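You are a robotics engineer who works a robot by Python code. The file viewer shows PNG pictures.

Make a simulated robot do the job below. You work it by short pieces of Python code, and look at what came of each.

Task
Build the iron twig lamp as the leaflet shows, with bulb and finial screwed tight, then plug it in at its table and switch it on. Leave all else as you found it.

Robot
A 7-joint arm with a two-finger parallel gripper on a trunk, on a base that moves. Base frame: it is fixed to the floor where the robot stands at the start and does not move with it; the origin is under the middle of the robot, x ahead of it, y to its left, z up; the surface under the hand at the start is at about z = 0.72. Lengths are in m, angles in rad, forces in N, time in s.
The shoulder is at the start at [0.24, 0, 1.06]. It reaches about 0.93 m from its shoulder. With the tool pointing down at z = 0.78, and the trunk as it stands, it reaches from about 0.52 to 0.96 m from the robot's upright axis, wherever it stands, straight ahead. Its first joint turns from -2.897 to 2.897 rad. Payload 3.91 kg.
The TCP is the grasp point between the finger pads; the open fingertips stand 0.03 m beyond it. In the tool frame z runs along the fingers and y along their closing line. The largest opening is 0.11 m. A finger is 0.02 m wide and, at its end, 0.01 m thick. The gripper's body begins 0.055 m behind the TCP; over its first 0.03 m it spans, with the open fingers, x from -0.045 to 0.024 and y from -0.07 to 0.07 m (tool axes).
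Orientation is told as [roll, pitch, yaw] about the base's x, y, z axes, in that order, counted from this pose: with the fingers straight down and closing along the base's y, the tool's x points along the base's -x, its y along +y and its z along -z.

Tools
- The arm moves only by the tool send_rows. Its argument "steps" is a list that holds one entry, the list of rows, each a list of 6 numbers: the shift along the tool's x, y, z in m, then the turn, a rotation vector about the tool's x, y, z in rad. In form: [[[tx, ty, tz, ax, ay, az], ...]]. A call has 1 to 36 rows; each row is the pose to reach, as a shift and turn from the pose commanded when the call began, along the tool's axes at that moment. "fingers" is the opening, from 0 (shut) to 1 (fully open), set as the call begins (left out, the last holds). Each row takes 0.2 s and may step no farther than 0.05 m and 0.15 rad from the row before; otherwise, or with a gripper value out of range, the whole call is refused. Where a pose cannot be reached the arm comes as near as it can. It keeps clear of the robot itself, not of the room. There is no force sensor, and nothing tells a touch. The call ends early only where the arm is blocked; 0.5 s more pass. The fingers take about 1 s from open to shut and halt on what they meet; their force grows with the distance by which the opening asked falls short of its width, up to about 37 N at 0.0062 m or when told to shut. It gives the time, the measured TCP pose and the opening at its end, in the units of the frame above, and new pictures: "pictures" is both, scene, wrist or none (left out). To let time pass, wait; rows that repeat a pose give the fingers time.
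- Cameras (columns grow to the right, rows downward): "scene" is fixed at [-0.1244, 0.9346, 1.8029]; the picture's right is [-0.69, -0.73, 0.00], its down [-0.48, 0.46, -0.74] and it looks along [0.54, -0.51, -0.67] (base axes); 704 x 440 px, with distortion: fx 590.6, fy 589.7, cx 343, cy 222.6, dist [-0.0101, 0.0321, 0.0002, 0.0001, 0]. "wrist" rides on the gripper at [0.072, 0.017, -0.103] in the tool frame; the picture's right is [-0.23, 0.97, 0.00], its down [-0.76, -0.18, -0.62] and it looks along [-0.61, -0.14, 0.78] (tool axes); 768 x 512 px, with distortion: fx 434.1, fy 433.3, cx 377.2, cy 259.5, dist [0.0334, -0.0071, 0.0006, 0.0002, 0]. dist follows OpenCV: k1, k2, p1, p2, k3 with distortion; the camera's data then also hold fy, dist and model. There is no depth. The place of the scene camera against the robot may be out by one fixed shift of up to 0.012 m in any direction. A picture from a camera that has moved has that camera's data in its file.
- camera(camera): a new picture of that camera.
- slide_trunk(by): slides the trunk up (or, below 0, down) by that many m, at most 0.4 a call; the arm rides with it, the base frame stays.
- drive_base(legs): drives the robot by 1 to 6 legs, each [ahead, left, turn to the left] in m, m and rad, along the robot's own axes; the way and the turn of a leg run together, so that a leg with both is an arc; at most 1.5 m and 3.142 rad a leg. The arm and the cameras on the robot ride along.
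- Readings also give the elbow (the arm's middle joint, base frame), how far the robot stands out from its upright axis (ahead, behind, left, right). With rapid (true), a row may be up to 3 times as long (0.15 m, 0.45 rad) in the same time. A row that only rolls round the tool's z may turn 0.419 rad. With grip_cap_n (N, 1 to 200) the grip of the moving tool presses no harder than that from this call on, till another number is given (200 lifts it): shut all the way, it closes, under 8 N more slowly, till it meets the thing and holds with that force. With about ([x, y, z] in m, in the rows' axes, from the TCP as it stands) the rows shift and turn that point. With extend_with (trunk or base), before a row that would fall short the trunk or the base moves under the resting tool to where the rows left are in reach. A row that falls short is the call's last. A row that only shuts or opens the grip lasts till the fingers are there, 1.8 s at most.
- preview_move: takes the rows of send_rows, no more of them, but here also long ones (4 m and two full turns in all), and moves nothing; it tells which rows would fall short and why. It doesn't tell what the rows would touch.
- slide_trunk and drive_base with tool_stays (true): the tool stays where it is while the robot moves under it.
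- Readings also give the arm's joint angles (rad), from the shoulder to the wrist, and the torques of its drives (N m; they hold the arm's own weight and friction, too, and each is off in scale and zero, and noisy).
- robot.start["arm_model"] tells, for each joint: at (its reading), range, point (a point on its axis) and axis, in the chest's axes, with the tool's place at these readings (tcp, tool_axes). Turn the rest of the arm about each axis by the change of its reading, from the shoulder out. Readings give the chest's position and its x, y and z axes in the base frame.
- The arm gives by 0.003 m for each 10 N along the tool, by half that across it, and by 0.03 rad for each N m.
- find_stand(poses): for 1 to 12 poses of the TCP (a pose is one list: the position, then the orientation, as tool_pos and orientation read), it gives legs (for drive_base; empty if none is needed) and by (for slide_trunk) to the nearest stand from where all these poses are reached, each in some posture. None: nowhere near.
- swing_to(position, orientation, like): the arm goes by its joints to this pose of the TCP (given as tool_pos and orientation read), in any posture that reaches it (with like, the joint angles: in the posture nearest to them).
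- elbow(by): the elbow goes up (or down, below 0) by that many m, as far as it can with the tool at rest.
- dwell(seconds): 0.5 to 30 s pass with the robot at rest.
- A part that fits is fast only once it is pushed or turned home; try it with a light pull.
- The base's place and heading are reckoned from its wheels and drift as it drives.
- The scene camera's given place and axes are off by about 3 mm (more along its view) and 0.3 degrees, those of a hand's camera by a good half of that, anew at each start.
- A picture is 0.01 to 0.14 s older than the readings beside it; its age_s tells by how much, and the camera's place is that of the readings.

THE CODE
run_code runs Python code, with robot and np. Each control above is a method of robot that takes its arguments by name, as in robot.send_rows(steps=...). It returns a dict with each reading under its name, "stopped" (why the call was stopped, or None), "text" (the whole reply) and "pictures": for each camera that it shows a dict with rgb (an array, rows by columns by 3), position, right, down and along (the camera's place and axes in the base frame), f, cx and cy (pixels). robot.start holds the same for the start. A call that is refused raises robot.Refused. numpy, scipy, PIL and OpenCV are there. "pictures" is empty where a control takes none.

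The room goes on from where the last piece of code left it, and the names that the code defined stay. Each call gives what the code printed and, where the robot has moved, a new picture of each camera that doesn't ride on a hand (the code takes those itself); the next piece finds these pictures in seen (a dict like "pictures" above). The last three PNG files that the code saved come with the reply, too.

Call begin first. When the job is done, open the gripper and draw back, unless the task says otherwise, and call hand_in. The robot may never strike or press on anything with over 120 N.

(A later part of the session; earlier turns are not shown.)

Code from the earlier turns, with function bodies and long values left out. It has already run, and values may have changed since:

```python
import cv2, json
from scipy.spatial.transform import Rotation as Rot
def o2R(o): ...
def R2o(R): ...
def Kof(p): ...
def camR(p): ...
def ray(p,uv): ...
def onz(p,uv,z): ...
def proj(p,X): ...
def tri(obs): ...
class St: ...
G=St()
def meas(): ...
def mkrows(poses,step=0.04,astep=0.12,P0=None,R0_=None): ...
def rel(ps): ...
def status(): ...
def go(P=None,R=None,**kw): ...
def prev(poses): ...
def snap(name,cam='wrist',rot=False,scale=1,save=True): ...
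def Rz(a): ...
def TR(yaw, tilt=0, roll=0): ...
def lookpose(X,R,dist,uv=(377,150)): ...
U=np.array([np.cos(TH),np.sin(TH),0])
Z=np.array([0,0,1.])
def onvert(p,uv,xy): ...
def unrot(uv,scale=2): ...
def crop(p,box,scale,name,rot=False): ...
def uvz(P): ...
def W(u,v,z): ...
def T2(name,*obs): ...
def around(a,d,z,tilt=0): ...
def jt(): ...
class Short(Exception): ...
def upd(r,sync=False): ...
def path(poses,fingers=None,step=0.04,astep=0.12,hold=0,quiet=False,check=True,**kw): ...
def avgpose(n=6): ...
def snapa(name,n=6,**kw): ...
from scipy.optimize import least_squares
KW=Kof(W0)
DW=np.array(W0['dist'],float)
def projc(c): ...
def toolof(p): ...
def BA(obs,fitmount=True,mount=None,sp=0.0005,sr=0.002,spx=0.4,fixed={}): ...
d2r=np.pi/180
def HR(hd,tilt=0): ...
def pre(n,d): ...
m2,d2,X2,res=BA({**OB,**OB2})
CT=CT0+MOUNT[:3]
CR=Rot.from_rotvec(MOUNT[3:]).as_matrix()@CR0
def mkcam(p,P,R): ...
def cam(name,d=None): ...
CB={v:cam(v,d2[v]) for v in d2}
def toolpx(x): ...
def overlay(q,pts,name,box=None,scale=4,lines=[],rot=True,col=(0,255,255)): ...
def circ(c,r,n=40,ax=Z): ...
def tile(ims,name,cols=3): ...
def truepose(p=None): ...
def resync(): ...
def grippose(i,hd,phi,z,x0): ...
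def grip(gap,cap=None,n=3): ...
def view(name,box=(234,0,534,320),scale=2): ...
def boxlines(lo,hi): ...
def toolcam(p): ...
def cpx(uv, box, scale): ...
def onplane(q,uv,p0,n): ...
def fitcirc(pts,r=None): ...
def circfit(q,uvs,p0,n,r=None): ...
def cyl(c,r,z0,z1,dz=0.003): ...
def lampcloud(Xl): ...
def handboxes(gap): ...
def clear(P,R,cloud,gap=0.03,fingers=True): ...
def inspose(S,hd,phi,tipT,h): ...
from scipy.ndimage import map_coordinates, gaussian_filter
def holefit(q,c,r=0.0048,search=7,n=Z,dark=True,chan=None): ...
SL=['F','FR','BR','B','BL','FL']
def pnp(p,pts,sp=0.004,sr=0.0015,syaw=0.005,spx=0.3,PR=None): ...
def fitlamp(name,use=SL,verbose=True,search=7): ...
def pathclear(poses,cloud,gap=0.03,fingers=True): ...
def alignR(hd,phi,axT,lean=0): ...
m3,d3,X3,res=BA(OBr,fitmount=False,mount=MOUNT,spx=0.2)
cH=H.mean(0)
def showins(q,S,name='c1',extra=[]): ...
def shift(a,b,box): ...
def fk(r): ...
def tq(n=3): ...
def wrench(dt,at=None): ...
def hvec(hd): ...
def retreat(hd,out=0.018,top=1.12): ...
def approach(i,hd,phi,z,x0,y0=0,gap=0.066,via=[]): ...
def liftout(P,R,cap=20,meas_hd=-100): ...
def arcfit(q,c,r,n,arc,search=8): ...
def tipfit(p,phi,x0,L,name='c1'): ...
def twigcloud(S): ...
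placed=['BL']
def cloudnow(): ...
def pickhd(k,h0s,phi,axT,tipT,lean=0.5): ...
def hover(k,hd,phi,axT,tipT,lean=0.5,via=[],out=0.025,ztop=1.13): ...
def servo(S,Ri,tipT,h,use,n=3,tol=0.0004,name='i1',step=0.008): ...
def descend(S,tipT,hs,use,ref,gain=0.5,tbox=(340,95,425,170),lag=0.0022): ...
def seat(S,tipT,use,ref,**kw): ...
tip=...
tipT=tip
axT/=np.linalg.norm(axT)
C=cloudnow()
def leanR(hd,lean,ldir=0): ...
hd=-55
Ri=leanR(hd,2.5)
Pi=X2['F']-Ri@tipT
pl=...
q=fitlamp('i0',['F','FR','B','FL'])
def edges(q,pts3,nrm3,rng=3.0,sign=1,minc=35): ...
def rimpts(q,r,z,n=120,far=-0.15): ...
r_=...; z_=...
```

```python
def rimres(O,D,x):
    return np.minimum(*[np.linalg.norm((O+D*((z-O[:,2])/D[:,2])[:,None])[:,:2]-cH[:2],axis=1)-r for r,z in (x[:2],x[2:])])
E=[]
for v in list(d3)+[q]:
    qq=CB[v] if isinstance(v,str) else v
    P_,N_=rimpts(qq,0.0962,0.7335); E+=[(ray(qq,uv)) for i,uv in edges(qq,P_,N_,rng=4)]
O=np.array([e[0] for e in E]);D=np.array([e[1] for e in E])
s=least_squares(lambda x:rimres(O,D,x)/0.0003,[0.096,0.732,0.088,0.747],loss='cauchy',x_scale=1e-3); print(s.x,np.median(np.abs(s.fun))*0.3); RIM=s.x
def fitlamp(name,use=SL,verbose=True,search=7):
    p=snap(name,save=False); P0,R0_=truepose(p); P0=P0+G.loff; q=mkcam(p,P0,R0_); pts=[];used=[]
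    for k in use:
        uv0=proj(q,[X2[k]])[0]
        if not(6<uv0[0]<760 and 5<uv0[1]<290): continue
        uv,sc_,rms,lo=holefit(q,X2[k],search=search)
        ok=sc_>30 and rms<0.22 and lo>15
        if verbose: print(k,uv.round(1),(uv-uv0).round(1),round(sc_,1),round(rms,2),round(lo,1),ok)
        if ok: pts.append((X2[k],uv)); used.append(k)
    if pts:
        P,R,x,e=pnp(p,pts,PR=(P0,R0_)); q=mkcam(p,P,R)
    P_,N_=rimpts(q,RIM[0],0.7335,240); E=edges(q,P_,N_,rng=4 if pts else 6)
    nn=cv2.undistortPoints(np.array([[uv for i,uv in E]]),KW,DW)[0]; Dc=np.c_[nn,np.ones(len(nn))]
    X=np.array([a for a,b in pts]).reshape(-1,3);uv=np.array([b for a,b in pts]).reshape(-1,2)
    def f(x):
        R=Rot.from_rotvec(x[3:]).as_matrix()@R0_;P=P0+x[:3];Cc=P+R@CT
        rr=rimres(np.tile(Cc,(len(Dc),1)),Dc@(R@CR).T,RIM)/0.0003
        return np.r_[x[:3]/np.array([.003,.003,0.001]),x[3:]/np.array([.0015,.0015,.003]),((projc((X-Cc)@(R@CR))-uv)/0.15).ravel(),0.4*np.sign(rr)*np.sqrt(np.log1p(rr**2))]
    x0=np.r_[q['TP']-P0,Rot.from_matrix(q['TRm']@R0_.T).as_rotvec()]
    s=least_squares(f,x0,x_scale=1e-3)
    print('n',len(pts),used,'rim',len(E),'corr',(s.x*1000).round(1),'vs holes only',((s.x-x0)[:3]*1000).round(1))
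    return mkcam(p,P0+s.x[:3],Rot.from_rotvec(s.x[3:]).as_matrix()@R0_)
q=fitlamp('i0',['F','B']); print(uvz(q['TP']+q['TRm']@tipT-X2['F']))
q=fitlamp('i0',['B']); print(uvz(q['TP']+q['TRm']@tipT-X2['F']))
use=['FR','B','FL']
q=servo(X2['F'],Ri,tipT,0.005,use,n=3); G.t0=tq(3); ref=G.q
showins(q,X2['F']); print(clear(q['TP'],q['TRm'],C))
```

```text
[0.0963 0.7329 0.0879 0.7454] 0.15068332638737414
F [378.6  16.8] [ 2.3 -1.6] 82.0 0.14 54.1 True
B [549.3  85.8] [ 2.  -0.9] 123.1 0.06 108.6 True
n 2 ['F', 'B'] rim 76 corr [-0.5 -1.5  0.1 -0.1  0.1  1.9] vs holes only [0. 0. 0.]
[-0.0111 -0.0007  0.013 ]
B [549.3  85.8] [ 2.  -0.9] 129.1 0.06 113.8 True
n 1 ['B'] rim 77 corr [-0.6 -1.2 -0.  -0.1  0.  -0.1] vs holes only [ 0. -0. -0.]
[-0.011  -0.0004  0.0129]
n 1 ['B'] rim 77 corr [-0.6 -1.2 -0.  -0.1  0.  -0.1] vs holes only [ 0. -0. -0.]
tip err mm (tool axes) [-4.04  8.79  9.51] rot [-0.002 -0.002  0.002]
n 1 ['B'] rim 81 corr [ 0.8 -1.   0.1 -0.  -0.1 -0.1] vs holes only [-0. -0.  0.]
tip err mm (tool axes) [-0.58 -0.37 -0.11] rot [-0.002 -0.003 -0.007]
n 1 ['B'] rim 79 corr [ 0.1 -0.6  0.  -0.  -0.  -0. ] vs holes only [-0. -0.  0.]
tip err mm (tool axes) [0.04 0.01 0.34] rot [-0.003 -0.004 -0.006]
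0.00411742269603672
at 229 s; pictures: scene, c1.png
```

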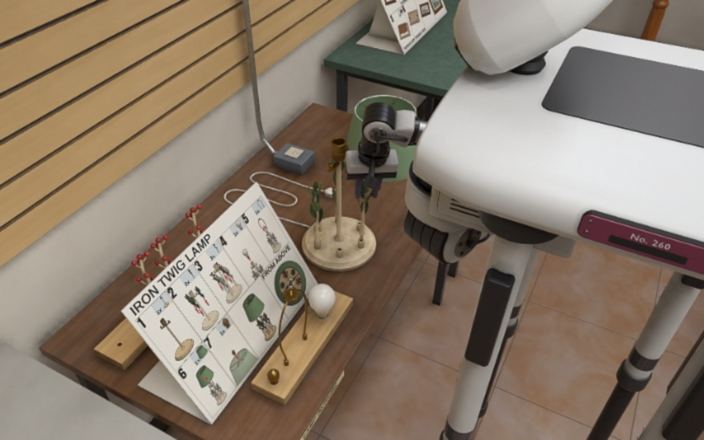

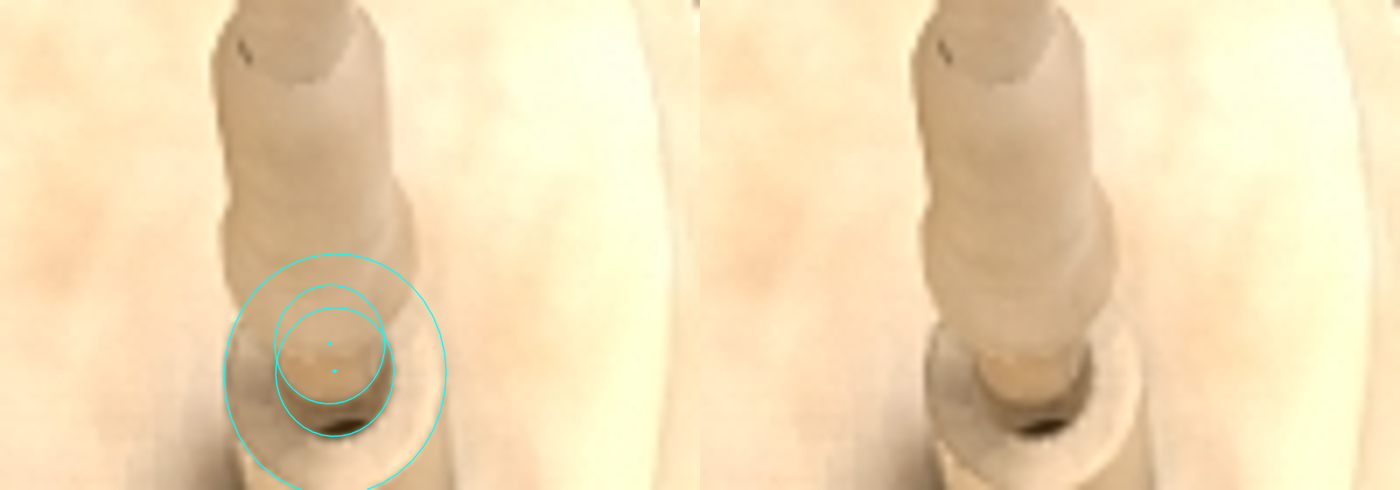

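```python
ims=descend(X2['F'],tipT,[0.002,0.0,-0.002,-0.004,-0.007,-0.011],use,ref,gain=0.4)
tile(ims,'c1',2); print(clear(G.q['TP'],G.q['TRm'],C))
```

```text
h 2.0 tip [-1.32 -0.31  3.38] shift (array([-0.04,  0.07]), 0.99) F [-0.48 -0.75 -0.21] n 1 
h 0.0 tip [0.42 0.01 0.91] shift (array([-0.07,  0.22]), 0.98) F [ 0.34 -0.45  0.  ] n 1 
h -2.0 tip [ 0.37  0.02 -1.62] shift (array([0.  , 0.54]), 0.97) F [ 0.62 -0.44  0.22] n 1 
h -4.0 tip [-0.47 -0.01 -2.48] shift (array([-0.03,  0.39]), 0.97) F [-0.54 -0.38 -0.22] n 1 
h -7.0 tip [-0.08 -0.05 -5.93] shift (array([-0.06,  0.37]), 0.96) F [ 0.63 -0.95  0.71] n 1 
h -11.0 tip [  0.25  -0.1  -10.43] shift (array([-0.03,  0.38]), 0.94) F [ 0.53 -0.35  1.23] n 1 
0.006790089862389669
at 235 s; pictures: scene, c1.png
```

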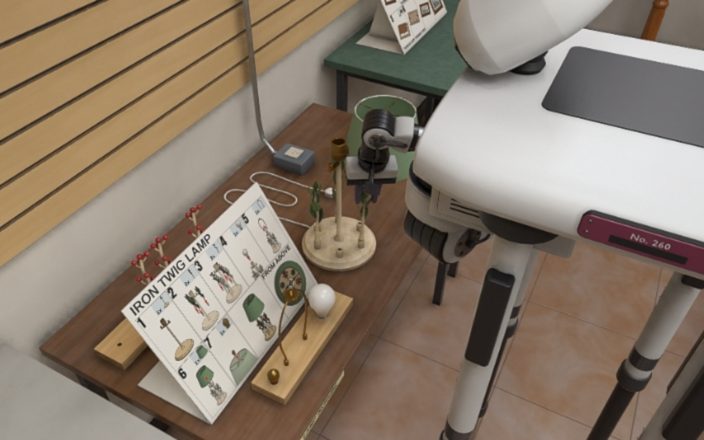

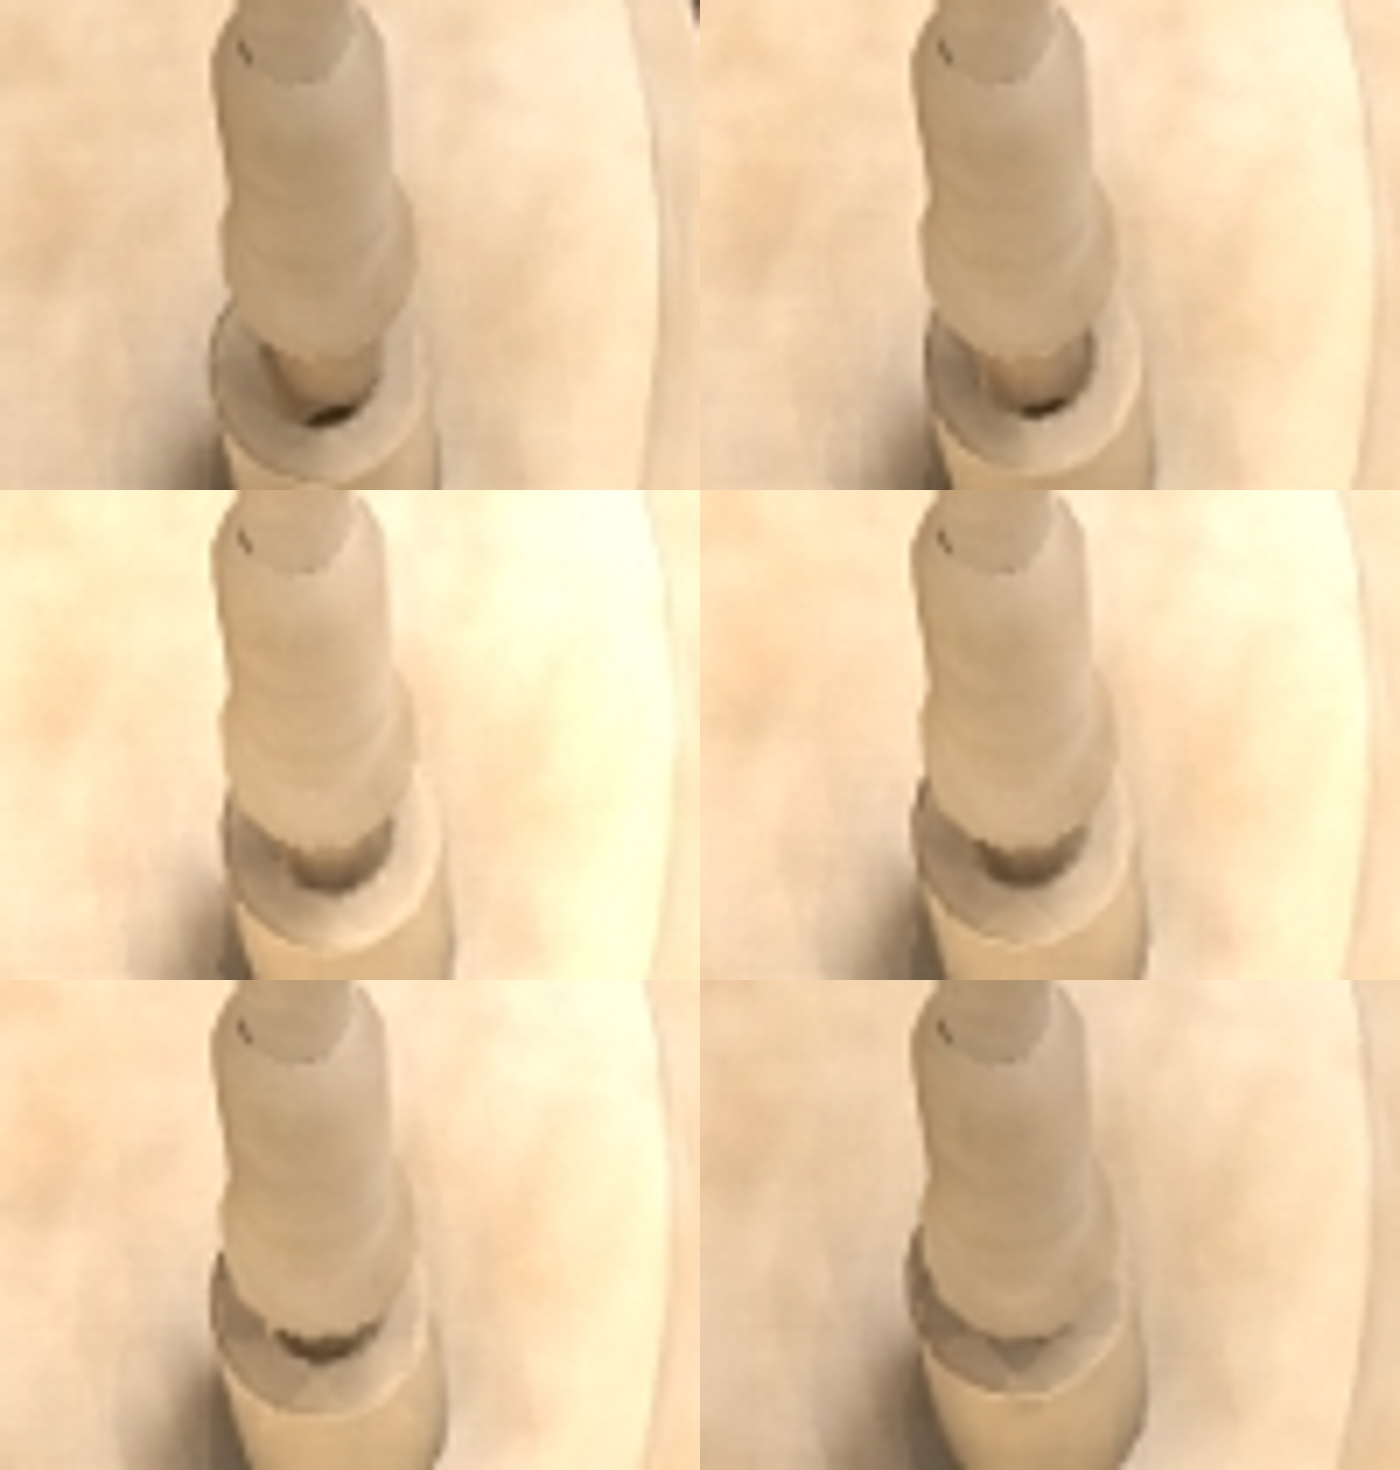

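```python
Rn=Rot.from_rotvec(-0.7*d2r*np.cross(hvec(0),Z)).as_matrix()@G.R
go(G.P+G.R@tipT-Rn@tipT,Rn,hold=2)
ok=seat(X2['F'],tipT,use,ref); print(ok,clear(G.q['TP'],G.q['TRm'],C))
a=view('r0'); tile([a],'c1',1)
```

```text
t=235.7 pos [0.6268 0.1571 0.931 ] ori [ 0.045 -0.209 -0.634] gap 0.0288 err mm [-2.2  2.1  1.9] aerr [-0.001 -0.001 -0.001] stop None
h -11.0 tip [ 0.02 -0.08 -9.51] shift (array([-0.08,  0.36]), 0.95) F [-0.24 -0.33 -0.36] n 1 
h -15.0 tip [  1.13  -0.78 -14.98] shift (array([-0.08,  0.31]), 0.93) F [ 1.29 -0.86  0.1 ] n 1 
h -17.5 tip [ -0.23   0.01 -15.45] shift (array([-0.08,  0.4 ]), 0.92) F [ 1.01 -1.19  0.16] n 1 
h -19.0 tip [ -0.03   0.33 -15.63] shift (array([-0.12,  0.38]), 0.91) F [2.18 0.38 4.56] n 1 
h -20.5 tip [  0.25   0.24 -15.95] shift (array([-0.11,  0.98]), 0.83) F [ 0.81 -0.79 10.29] n 1 
h -14.3 tip [  0.08  -0.06 -12.86] shift (array([-0.25,  0.37]), 0.93) F [-0.48 -1.46 -0.89] n 1 
pull [ 0.66 -0.94  0.39] moved 3.083881352491269
h -16.4 tip [  1.16  -0.16 -16.9 ] shift (array([-0.31,  0.36]), 0.92) F [ 2.99 -0.04 -2.61] n 1 
False 0.0037340917755520377
at 245 s; pictures: scene, c1.png
```

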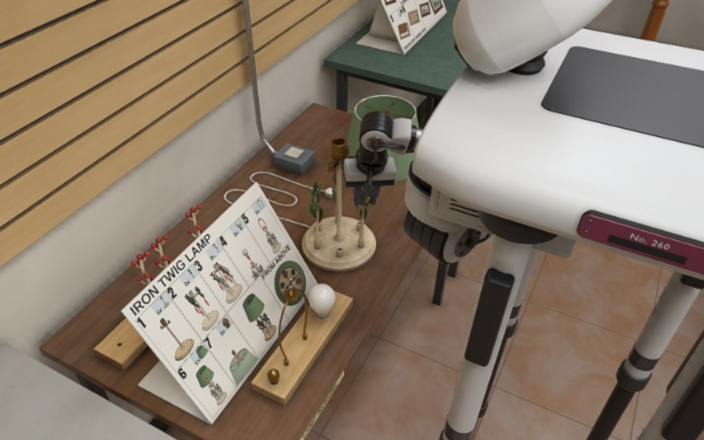

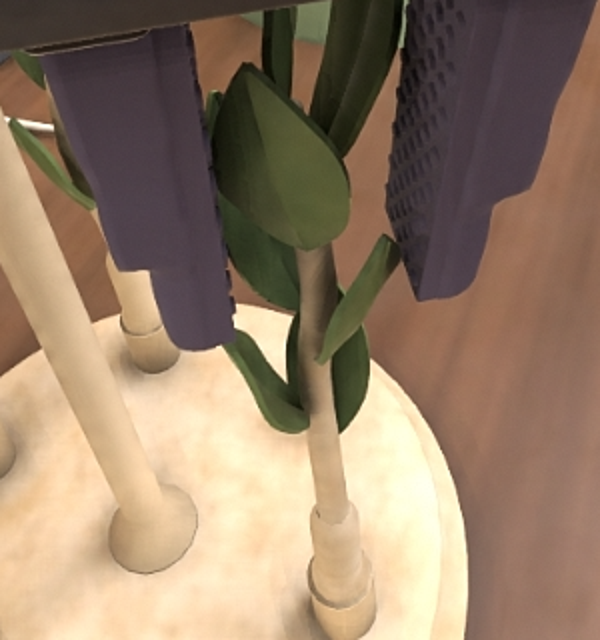

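```python
def pushtest(S,tipT,use,ref,h=-0.017,Fp=10.5,**kw):
    while h>-0.027:
        h-=0.0015; descend(S,tipT,[h],use,ref,gain=0,lag=1,**kw)
        if wrench(tq(2)-G.t0)[2]>Fp: break
    zs=(G.q['TP']+G.q['TRm']@tipT-S)[2]
    descend(S,tipT,[zs+0.0016],use,ref,gain=0,lag=1,**kw)
    z2=(G.q['TP']+G.q['TRm']@tipT-S)[2]; F=wrench(tq(3)-G.t0); print('pull',F[:3],'moved',(z2-zs)*1000)
    descend(S,tipT,[zs-0.0005],use,ref,gain=0,lag=1,**kw)
    return z2-zs<0.0007 and F[2]<-1.5
ok=pushtest(X2['F'],tipT,use,ref); print(ok,clear(G.q['TP'],G.q['TRm'],C))
```

```text
h -18.5 tip [  1.14  -0.04 -16.98] shift (array([-0.26,  0.32]), 0.92) F [-0.69  2.88  3.46] n 1 
h -20.0 tip [  1.21  -0.1  -16.94] shift (array([-0.25,  0.35]), 0.92) F [ 1.98  0.17 10.52] n 1 
h -15.3 tip [  1.24  -0.23 -16.97] shift (array([-0.26,  0.32]), 0.92) F [ 0.7   3.43 -6.16] n 1 
pull [ 1.86  4.35 -7.15] moved -0.024255777280601798
h -17.4 tip [  1.26  -0.09 -16.94] shift (array([-0.3 ,  0.34]), 0.92) F [-0.31  2.4   0.39] n 1 
True 0.0030703493532772096
at 250 s; pictures: scene
```

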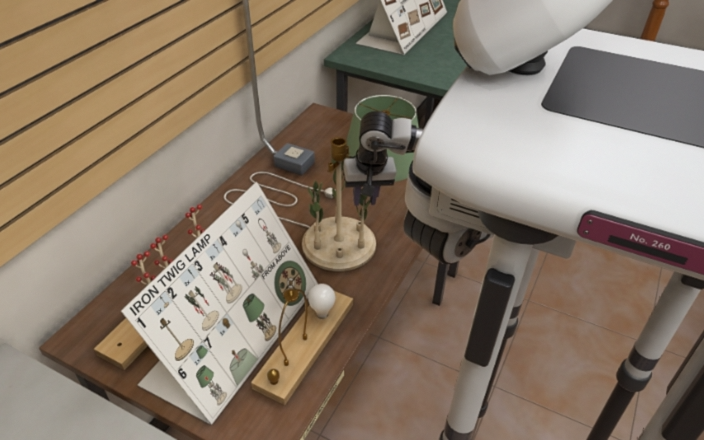

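```python
grip(0.056,n=4); b=view('r1')
q=fitlamp('r1',use,verbose=False); G.P,G.R=q['TP'],q['TRm']
P0=G.P.copy();h=hvec(hd)
pl=[(P0-h*0.014-U*0.002+Z*0.002,G.R),(P0-h*0.026-U*0.003+Z*0.02,G.R),(P0-h*0.045-U*0.006+Z*0.075,G.R),(np.r_[(P0-h*0.05-U*0.01)[:2],1.08],G.R)]
print([round(1000*clear(P_,R_,C,0.056),1) for P_,R_ in mkrows(pl,0.01)])
path(pl,step=0.015); placed.append('F')
c=view('r2'); tile([b,c],'c1',2)
```

```text
gap asked 0.056 got 0.0559 None
n 1 ['B'] rim 89 corr [-0.4 -1.  -0.  -0.  -0.  -0.1] vs holes only [ 0. -0. -0.]
[np.float64(6.6), np.float64(10.8), np.float64(12.5), np.float64(14.2), np.float64(16.8), np.float64(19.4), np.float64(24.7), np.float64(32.0), np.float64(40.4), np.float64(49.3), np.float64(52.2), np.float64(51.1), np.float64(50.0), np.float64(48.8), np.float64(48.5), np.float64(49.6), np.float64(52.0), np.float64(55.8), np.float64(60.4), np.float64(65.9)]
t=255.3 pos [0.5781 0.1817 1.0812] ori [ 0.043 -0.214 -0.639] gap 0.0559 err mm [-1.2  1.1  1.2] aerr [-0.002 -0.    -0.001] stop None
at 255 s; pictures: scene, c1.png
```

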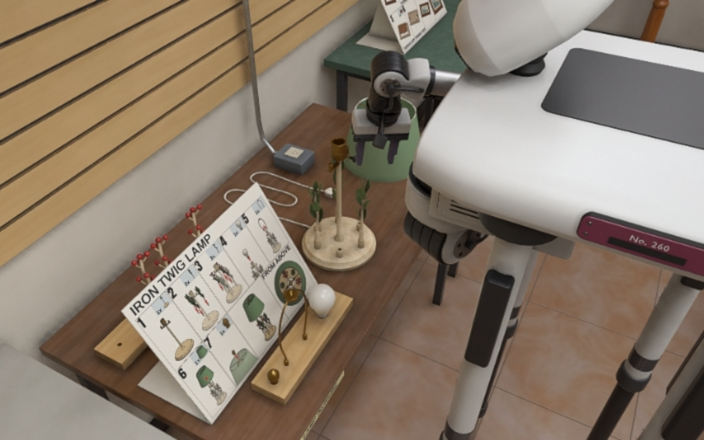

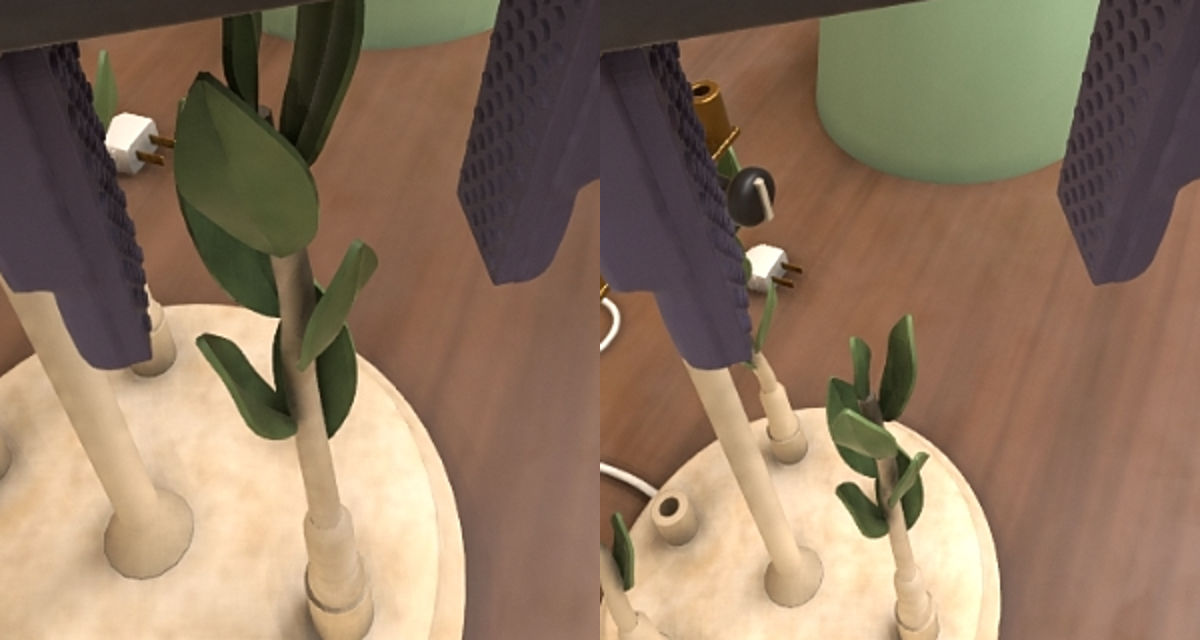

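```python
def twigcloud(S): return np.vstack([cyl(S,0.0195,S[2]+0.05,S[2]+0.192,0.004),cyl(S,0.01,S[2]+0.19,S[2]+0.193,0.006),cyl(S,0.008,S[2],S[2]+0.05,0.01)])
def handboxes(gap):
    return [((-0.024,-0.058,-0.096),(0.024,0.058,-0.055)),((-0.045,-0.016,-0.097),(-0.024,0.016,-0.057)),((-0.01,gap/2,-0.055),(0.01,gap/2+0.014,0.03)),((-0.01,-gap/2-0.014,-0.055),(0.01,-gap/2,0.03)),((0.055,-0.005,-0.135),(0.105,0.04,-0.088)),((0.03,0.0,-0.14),(0.07,0.025,-0.11))]
C=cloudnow()
for phi,x0,L in ((12.5,-0.0035,0.146),(14,-0.0035,0.146)):
    f=phi*d2r;a=np.array([np.sin(f),0,np.cos(f)]);tp=np.array([x0,0,0])+a*(L+0.0175); print(toolpx([tp]))
    for k,h0 in (('B',-180),('FL',-60),('FR',-300)):
        out=[]
        for h_ in range(h0-30,h0+31,5):
            Ri=alignR(h_,phi,a,0.7);Pi=X2[k]-Ri@tp
            out.append((h_,round(1000*min([clear(Pi+Z*h,Ri,C,0.042) for h in (-0.018,-0.01,0,0.006)])),round(1000*clear(Pi-Z*0.018,Ri,C,0.05))))
        print(phi,k,out)
```

```text
[[360.8799  12.9041]]
12.5 B [(-210, 8, 6), (-205, 9, 5), (-200, 9, 5), (-195, 8, 5), (-190, 8, 5), (-185, 9, 6), (-180, 10, 7), (-175, 9, 6), (-170, 8, 5), (-165, 9, 5), (-160, 9, 5), (-155, 9, 6), (-150, 8, 6)]
12.5 FL [(-90, 7, 6), (-85, 8, 6), (-80, 6, 5), (-75, 5, 5), (-70, 3, 4), (-65, 2, 2), (-60, 1, 1), (-55, 0, 2), (-50, 1, 3), (-45, 2, 4), (-40, 3, 4), (-35, 3, 5), (-30, 4, 5)]
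12.5 FR [(-330, 4, 5), (-325, 3, 5), (-320, 3, 4), (-315, 2, 4), (-310, 1, 3), (-305, 0, 1), (-300, 1, 2), (-295, 2, 3), (-290, 3, 4), (-285, 5, 4), (-280, 7, 5), (-275, 8, 6), (-270, 6, 6)]
[[358.824   4.362]]
14 B [(-210, 8, 6), (-205, 9, 5), (-200, 9, 5), (-195, 8, 4), (-190, 8, 4), (-185, 8, 6), (-180, 9, 7), (-175, 9, 5), (-170, 8, 4), (-165, 9, 5), (-160, 9, 5), (-155, 9, 6), (-150, 8, 6)]
14 FL [(-90, 8, 6), (-85, 9, 6), (-80, 7, 5), (-75, 5, 5), (-70, 4, 4), (-65, 2, 3), (-60, 1, 2), (-55, 1, 3), (-50, 3, 4), (-45, 4, 4), (-40, 4, 5), (-35, 5, 6), (-30, 5, 6)]
14 FR [(-330, 5, 6), (-325, 5, 6), (-320, 4, 5), (-315, 3, 4), (-310, 2, 4), (-305, 1, 3), (-300, 2, 2), (-295, 3, 4), (-290, 4, 5), (-285, 6, 4), (-280, 7, 5), (-275, 9, 6), (-270, 7, 6)]
at 255 s; pictures: none, as the robot has not moved
```

```python
def approach(i,hd,phi,z,x0,y0=0,gap=0.066,via=[]):
    P,R=grippose(i,hd,phi,z,x0); P=P-R@np.array([0,y0,0])
    pl=via+[(np.r_[P[:2],1.10],R),(P+Z*0.085,R)]; c_=pathclear(pl,cloudnow(),gap); print('clear',c_); assert c_>0.015
    path(pl,fingers=gap/0.11,hold=2,quiet=True); resync(); go(P+Z*0.05,R,hold=1,step=0.02,quiet=True)
    Pt,Rt=truepose(); G.P=(G.P+Pt)/2
    go(P,R,step=0.012,hold=1); Pt,Rt=truepose(); print('err',(Rt.T@(Pt-P)*1000).round(1))
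    return P,R
P,R=approach(6,-270,12,0.891,-0.0035,via=[(W(0.63,0.02,1.13),HR(-70,11)),(W(0.85,0.10,1.13),HR(-170,11))])
a=view('g6'); grip(0,cap=4,n=8); b=view('g7')
tile([a,b],'c2',2)
```

```text
clear 0.06864625659270422
t=265.8 pos [0.8753 0.4718 0.8908] ori [-0.001 -0.209  1.896] gap 0.0657 err mm [-1.6  0.2  0.5] aerr [-0.    -0.001 -0.004] stop None
err [1.1 0.5 0.4]
gap asked 0 got 0.0402 None
at 270 s; pictures: scene, c2.png
```

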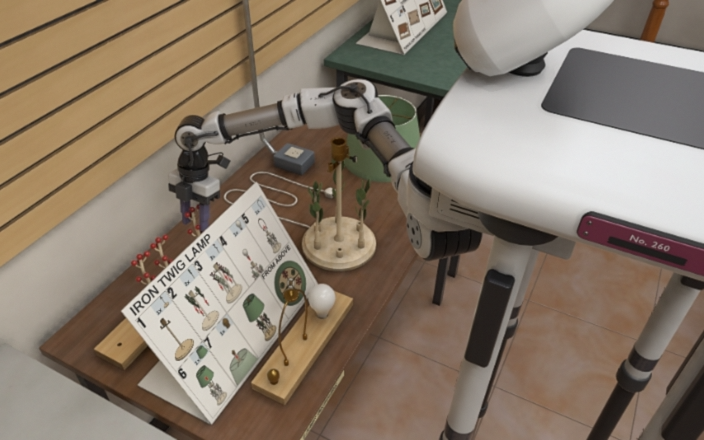

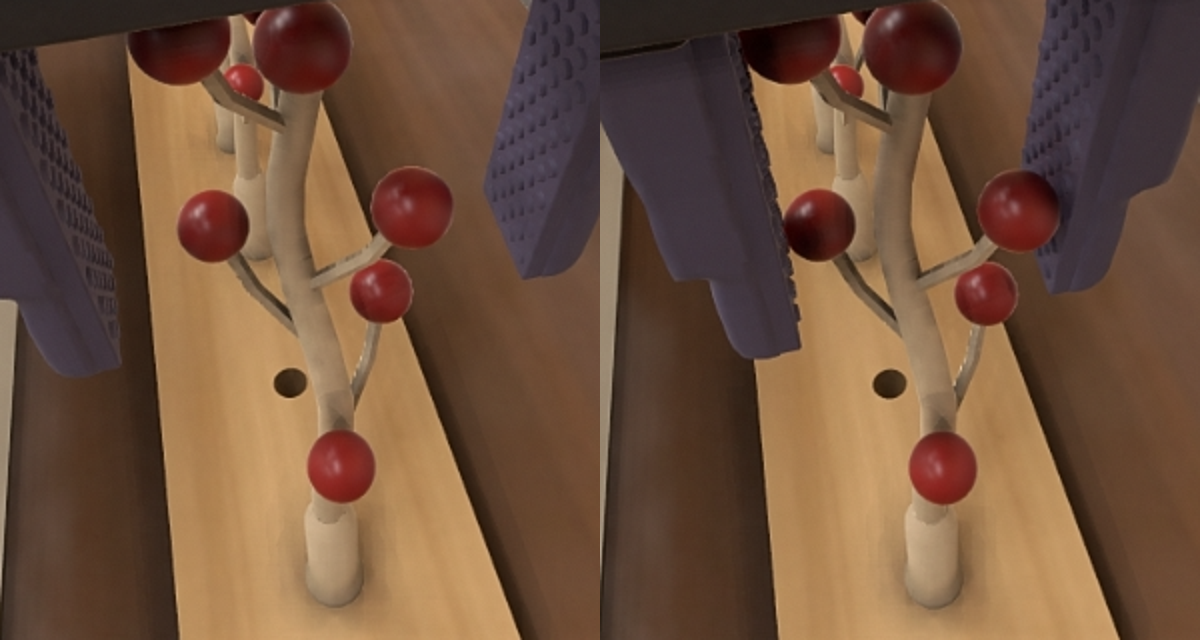

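```python
def liftout(P,R,cap=20,mp=(0.97,0.08,1.13),meas_hd=-100):
    grip(0,cap=cap,n=5); Pt,Rt=truepose(); G.footz=Pt[2]-0.745; G.gripR=Rt; G.gripP=Pt
    G.v0=view('g8')
    go(P+Z*0.03,R,step=0.005,quiet=True); go(P+Z*0.24,R,step=0.03,quiet=True)
    go(W(*mp),HR(meas_hd,11),step=0.03,astep=0.08,hold=3)
    return snap('tip',save=False)
p=liftout(P,R,mp=(0.95,-0.06,1.13),meas_hd=-250); print(G.footz)
tip,fl=tipfit(p,12,-0.0035,G.footz); tile([G.v0],'c2',1)
```

```text
gap asked 0 got 0.0395 None
t=276.6 pos [0.9148 0.2479 1.1285] ori [-0.001 -0.194  2.246] gap 0.0396 err mm [-3.6 -2.3 -1.5] aerr [ 0.002  0.    -0.003] stop None
0.14540240306218577
tip [0.0299 0.003  0.1594] 0.47 flange [0.0263 0.0026 0.1413] 0.47 axis from foot [0.1952 0.0194 0.9806]
at 277 s; pictures: scene, c1.png, c2.png
```

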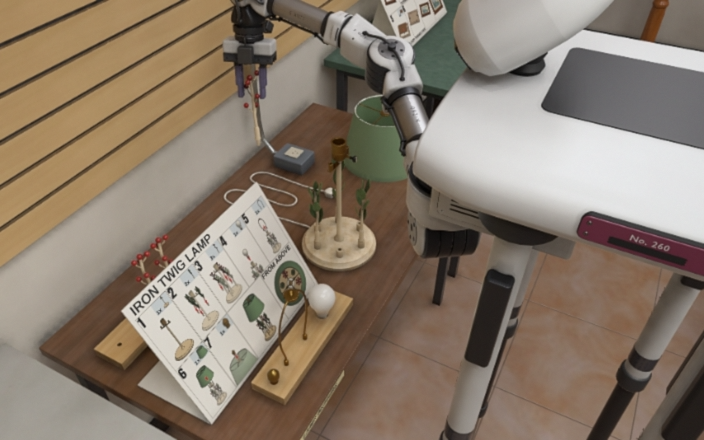

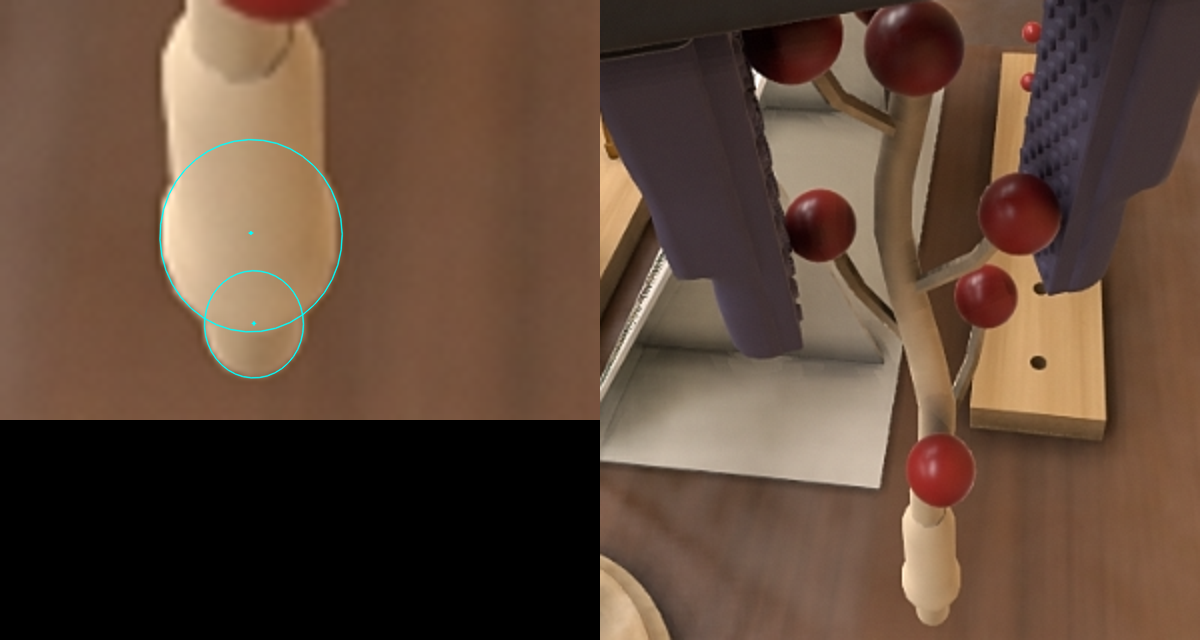

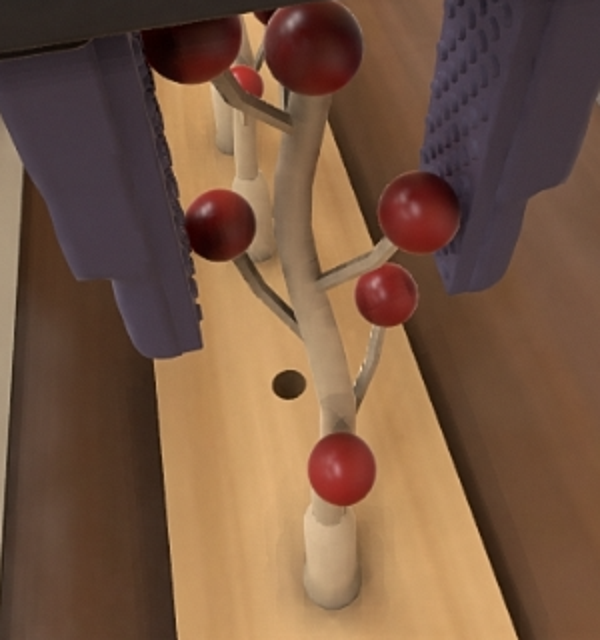

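```python
tipT=tip; axT=np.array([0.202,0.02,0.979]); axT/=np.linalg.norm(axT)
def pickhd(k,h0s,phi,axT,tipT,lean=0.5,gap=0.04,gap2=0.049):
    C=cloudnow(); out=[]
    for hd in h0s:
        Ri=alignR(hd,phi,axT,lean);Pi=X2[k]-Ri@tipT
        out.append((round(1000*min([clear(Pi+Z*h,Ri,C,gap) for h in (-0.018,-0.01,0,0.006)]+[clear(Pi-Z*0.017,Ri,C,gap2)]),1),hd))
    print([(h,float(c)) for c,h in out]); return max(out)[1]
def heldclear(poses,cloud,tipT,axT):
    mn=1
    for P_,R_ in mkrows(poses,0.005,0.03):
        x=(cloud-P_)@R_-tipT; s=-x@axT; rr=np.linalg.norm(x+np.outer(s,axT),axis=1)
        d1=np.hypot(np.maximum(rr-0.0235,0),np.maximum(np.maximum(0.07-s,s-0.21),0)); d2_=np.hypot(np.maximum(rr-0.008,0),np.maximum(np.maximum(-s,s-0.07),0))
        mn=min(mn,d1.min(),d2_.min())
    return mn
def hover(k,hd,phi,axT,tipT,lean=0.5,via=[],out=0.025,ztop=1.13):
    Ri=alignR(hd,phi,axT,lean);Pi=X2[k]-Ri@tipT;hv=hvec(hd); ro=X2[k]-cH; ro/=np.linalg.norm(ro)
    pl=via+[(np.r_[(Pi+ro*(out+0.025))[:2],ztop],Ri),(Pi+ro*out+Z*0.035,Ri),(Pi+ro*0.014+Z*0.012,Ri)]
    c1,c2=pathclear(pl,cloudnow(),0.04),heldclear(pl,cloudnow(),tipT,axT); print('clear',c1,c2); assert min(c1,c2)>0.006
    path(pl,step=0.03,astep=0.08,hold=2); jt(); return Ri
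hd=pickhd('FR',range(-290,-264,3),12,axT,tipT)
Ri=hover('FR',hd,12,axT,tipT,via=[(W(0.84,-0.18,1.14),HR(-260,12))])
q=fitlamp('i0',['FR','B','FL'])
overlay(q,[X2[k] for k in SL],'c1',box=(160,0,560,300),scale=3);
```

```text
[(-290, 4.1), (-287, 4.5), (-284, 4.6), (-281, 5.1), (-278, 5.5), (-275, 5.8), (-272, 4.8), (-269, 3.1), (-266, 1.1)]
clear 0.01723262370387301 0.019047808417036224
t=281.0 pos [0.6828 0.0935 0.9402] ori [-0.016 -0.214  1.815] gap 0.0396 err mm [-3.1 -0.8 -2.3] aerr [ 0.001  0.005 -0.001] stop None
q [ 1.873  1.709 -1.669  1.922 -1.26   1.393  1.663] elbow uvz [ 0.3114 -0.1539  1.1884] roll room [1.396, -4.712]
FR [357.2  34. ] [-0.9 -4.1] 34.1 0.36 3.6 False
B [255.4 153.9] [-1.8 -2.9] 16.4 0.42 -5.9 False
FL [405.8 177.7] [-0.2 -1.9] 79.2 0.26 -7.4 False
n 0 [] rim 106 corr [ 0.1  0.   0.   0.  -0.  -0. ] vs holes only [0.1 0.  0. ]
at 281 s; pictures: scene, c1.png
```

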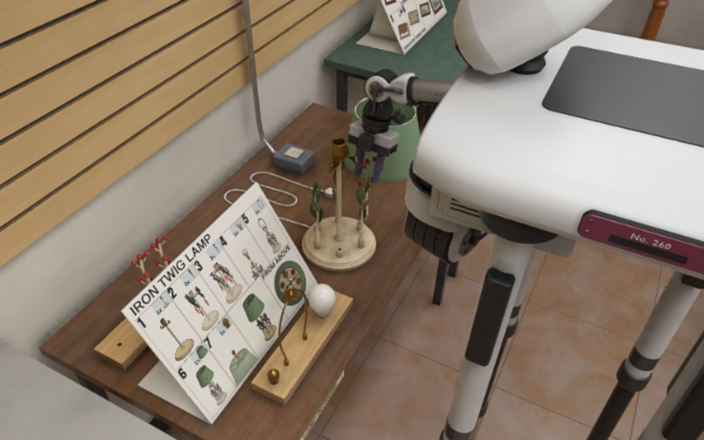

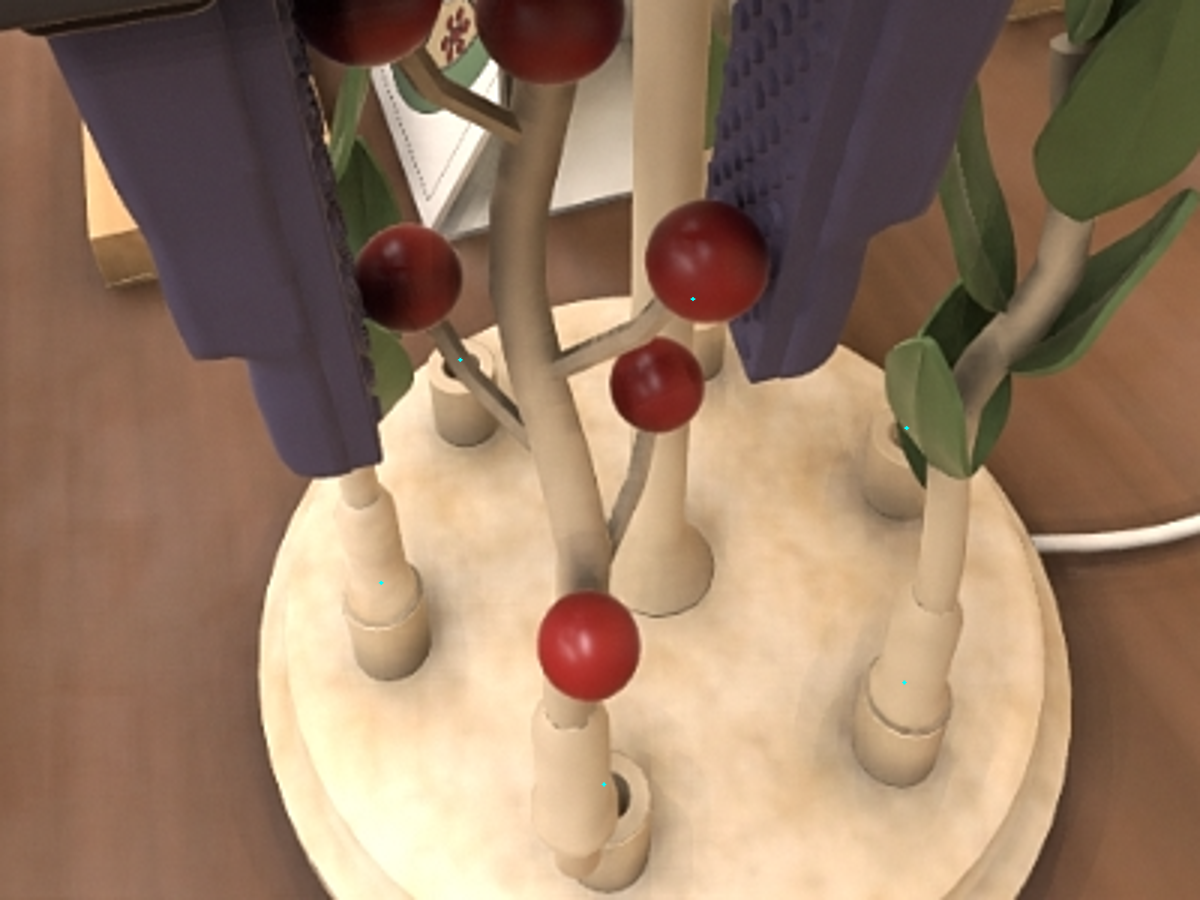

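```python
def fitlamp(name,use=SL,verbose=True,search=7):
    p=snap(name,save=False); P0,R0_=truepose(p); P0=P0+G.loff; q=mkcam(p,P0,R0_); x=np.zeros(6)
    for it in range(3):
        pts=[];used=[]
        for k in use:
            uv0=proj(q,[X2[k]])[0]
            if not(6<uv0[0]<760 and 5<uv0[1]<290): continue
            uv,sc_,rms,lo=holefit(q,X2[k],search=search if it==0 else 2)
            if sc_>30 and rms<0.22 and lo>15: pts.append((X2[k],uv)); used.append(k)
        P_,N_=rimpts(q,RIM[0],0.7335,300); E=edges(q,P_,N_,rng=7 if it==0 else 4)
        nn=cv2.undistortPoints(np.array([[uv for i,uv in E]]),KW,DW)[0]; Dc=np.c_[nn,np.ones(len(nn))]
        X=np.array([a for a,b in pts]).reshape(-1,3);uv=np.array([b for a,b in pts]).reshape(-1,2)
        def parts(x):
            R=Rot.from_rotvec(x[3:]).as_matrix()@R0_;Cc=P0+x[:3]+R@CT
            return rimres(np.tile(Cc,(len(Dc),1)),Dc@(R@CR).T,RIM),((projc((X-Cc)@(R@CR))-uv)/0.15).ravel()
        for sc_ in ((0.002,0.001,0.0005) if it==0 else (0.0004,0.0003,0.0003)):
            rr=parts(x)[0]; w=0.45/0.0003/np.sqrt(1+(rr/sc_)**2)**2
            def f(x):
                a,b=parts(x); return np.r_[x[:3]/np.array([.003,.003,0.001]),x[3:]/np.array([.0015,.0015,.003]),b,a*w]
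            for gn in range(2):
                f0=f(x);J=np.array([(f(x+1e-6*np.eye(6)[i])-f0)/1e-6 for i in range(6)]).T; x=x-np.linalg.lstsq(J,f0,rcond=None)[0]
        q=mkcam(p,P0+x[:3],Rot.from_rotvec(x[3:]).as_matrix()@R0_)
    rr=parts(x)[0]
    print('n',len(pts),used,'rim',len(E),(np.abs(rr)<0.0004).sum(),'corr',(x*1000).round(1))
    return q
q=fitlamp('i0',['FR','B','FL'])
L=[circ(X2[k],0.009) for k in SL]+[circ(X2[k],0.0048) for k in ('FR','FL','B')]+[circ(np.array([cH[0],cH[1],RIM[1]]),RIM[0],120),circ(np.array([cH[0],cH[1],RIM[3]]),RIM[2],120)]
overlay(q,[],'c1',box=(190,0,490,215),scale=5,lines=L);
```

```text
n 0 [] rim 120 1 corr [ 0.1  0.   0.   0.  -0.  -0. ]
at 281 s; pictures: c1.png
```

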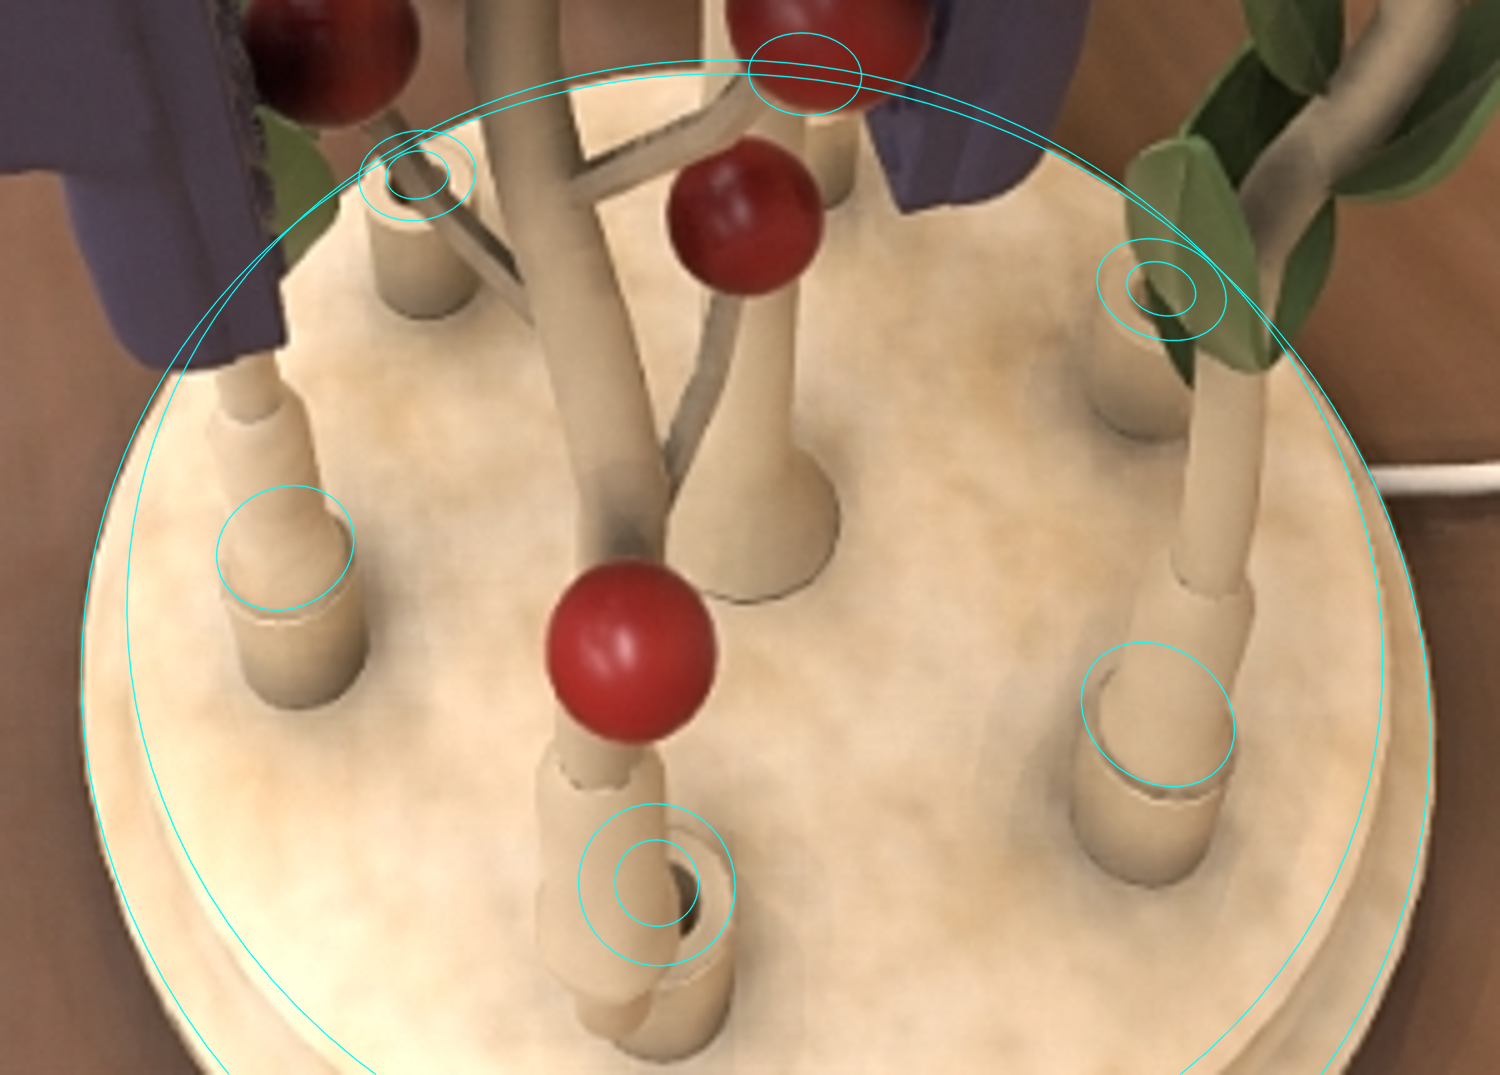

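```python
def fitlamp(name,use=SL,verbose=True,search=7):
    p=snap(name,save=False); P0,R0_=truepose(p); P0=P0+G.loff; q=mkcam(p,P0,R0_); x=np.zeros(6)
    for it in range(3):
        pts=[];used=[]
        for k in use:
            uv0=proj(q,[X2[k]])[0]
            if not(6<uv0[0]<760 and 5<uv0[1]<290): continue
            uv,sc_,rms,lo=holefit(q,X2[k],search=search if it==0 else 2)
            if sc_>30 and rms<0.22 and lo>15: pts.append((X2[k],uv)); used.append(k)
        P_,N_=rimpts(q,RIM[0],0.7335,300); E=edges(q,P_,N_,rng=7 if it==0 else 4)
        nn=cv2.undistortPoints(np.array([[uv for i,uv in E]]),KW,DW).reshape(-1,2); Dc=np.c_[nn,np.ones(len(nn))]
        X=np.array([a for a,b in pts]).reshape(-1,3);uv=np.array([b for a,b in pts]).reshape(-1,2)
        def parts(x):
            R=Rot.from_rotvec(x[3:]).as_matrix()@R0_;Cc=P0+x[:3]+R@CT
            return rimres(np.tile(Cc,(len(Dc),1)),Dc@(R@CR).T,RIM),((projc((X-Cc)@(R@CR))-uv)/0.15).ravel()
        for sc_ in ((0.002,0.001,0.0005) if it==0 else (0.0004,0.0003,0.0003)):
            rr=parts(x)[0]; w=0.45/0.0003/(1+(rr/sc_)**2)
            def f(x):
                a,b=parts(x); return np.r_[x[:3]/np.array([.003,.003,0.001]),x[3:]/np.array([.0015,.0015,.003]),b,a*w]
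            for gn in range(2):
                f0=f(x);J=np.array([(f(x+1e-6*np.eye(6)[i])-f0)/1e-6 for i in range(6)]).T; x=x-np.linalg.lstsq(J,f0,rcond=None)[0]
        q=mkcam(p,P0+x[:3],Rot.from_rotvec(x[3:]).as_matrix()@R0_)
    rr=parts(x)[0]
    print('n',len(pts),used,'rim',len(E),(np.abs(rr)<0.0004).sum(),'corr',(x*1000).round(1))
    return q
q=fitlamp('i0',['FR','B','FL'])
overlay(q,[],'c1',box=(190,0,490,215),scale=5,lines=L);
```

```text
n 0 [] rim 125 111 corr [-0.2  1.6  0.5  0.2 -0.   0. ]
at 281 s; pictures: c1.png
```

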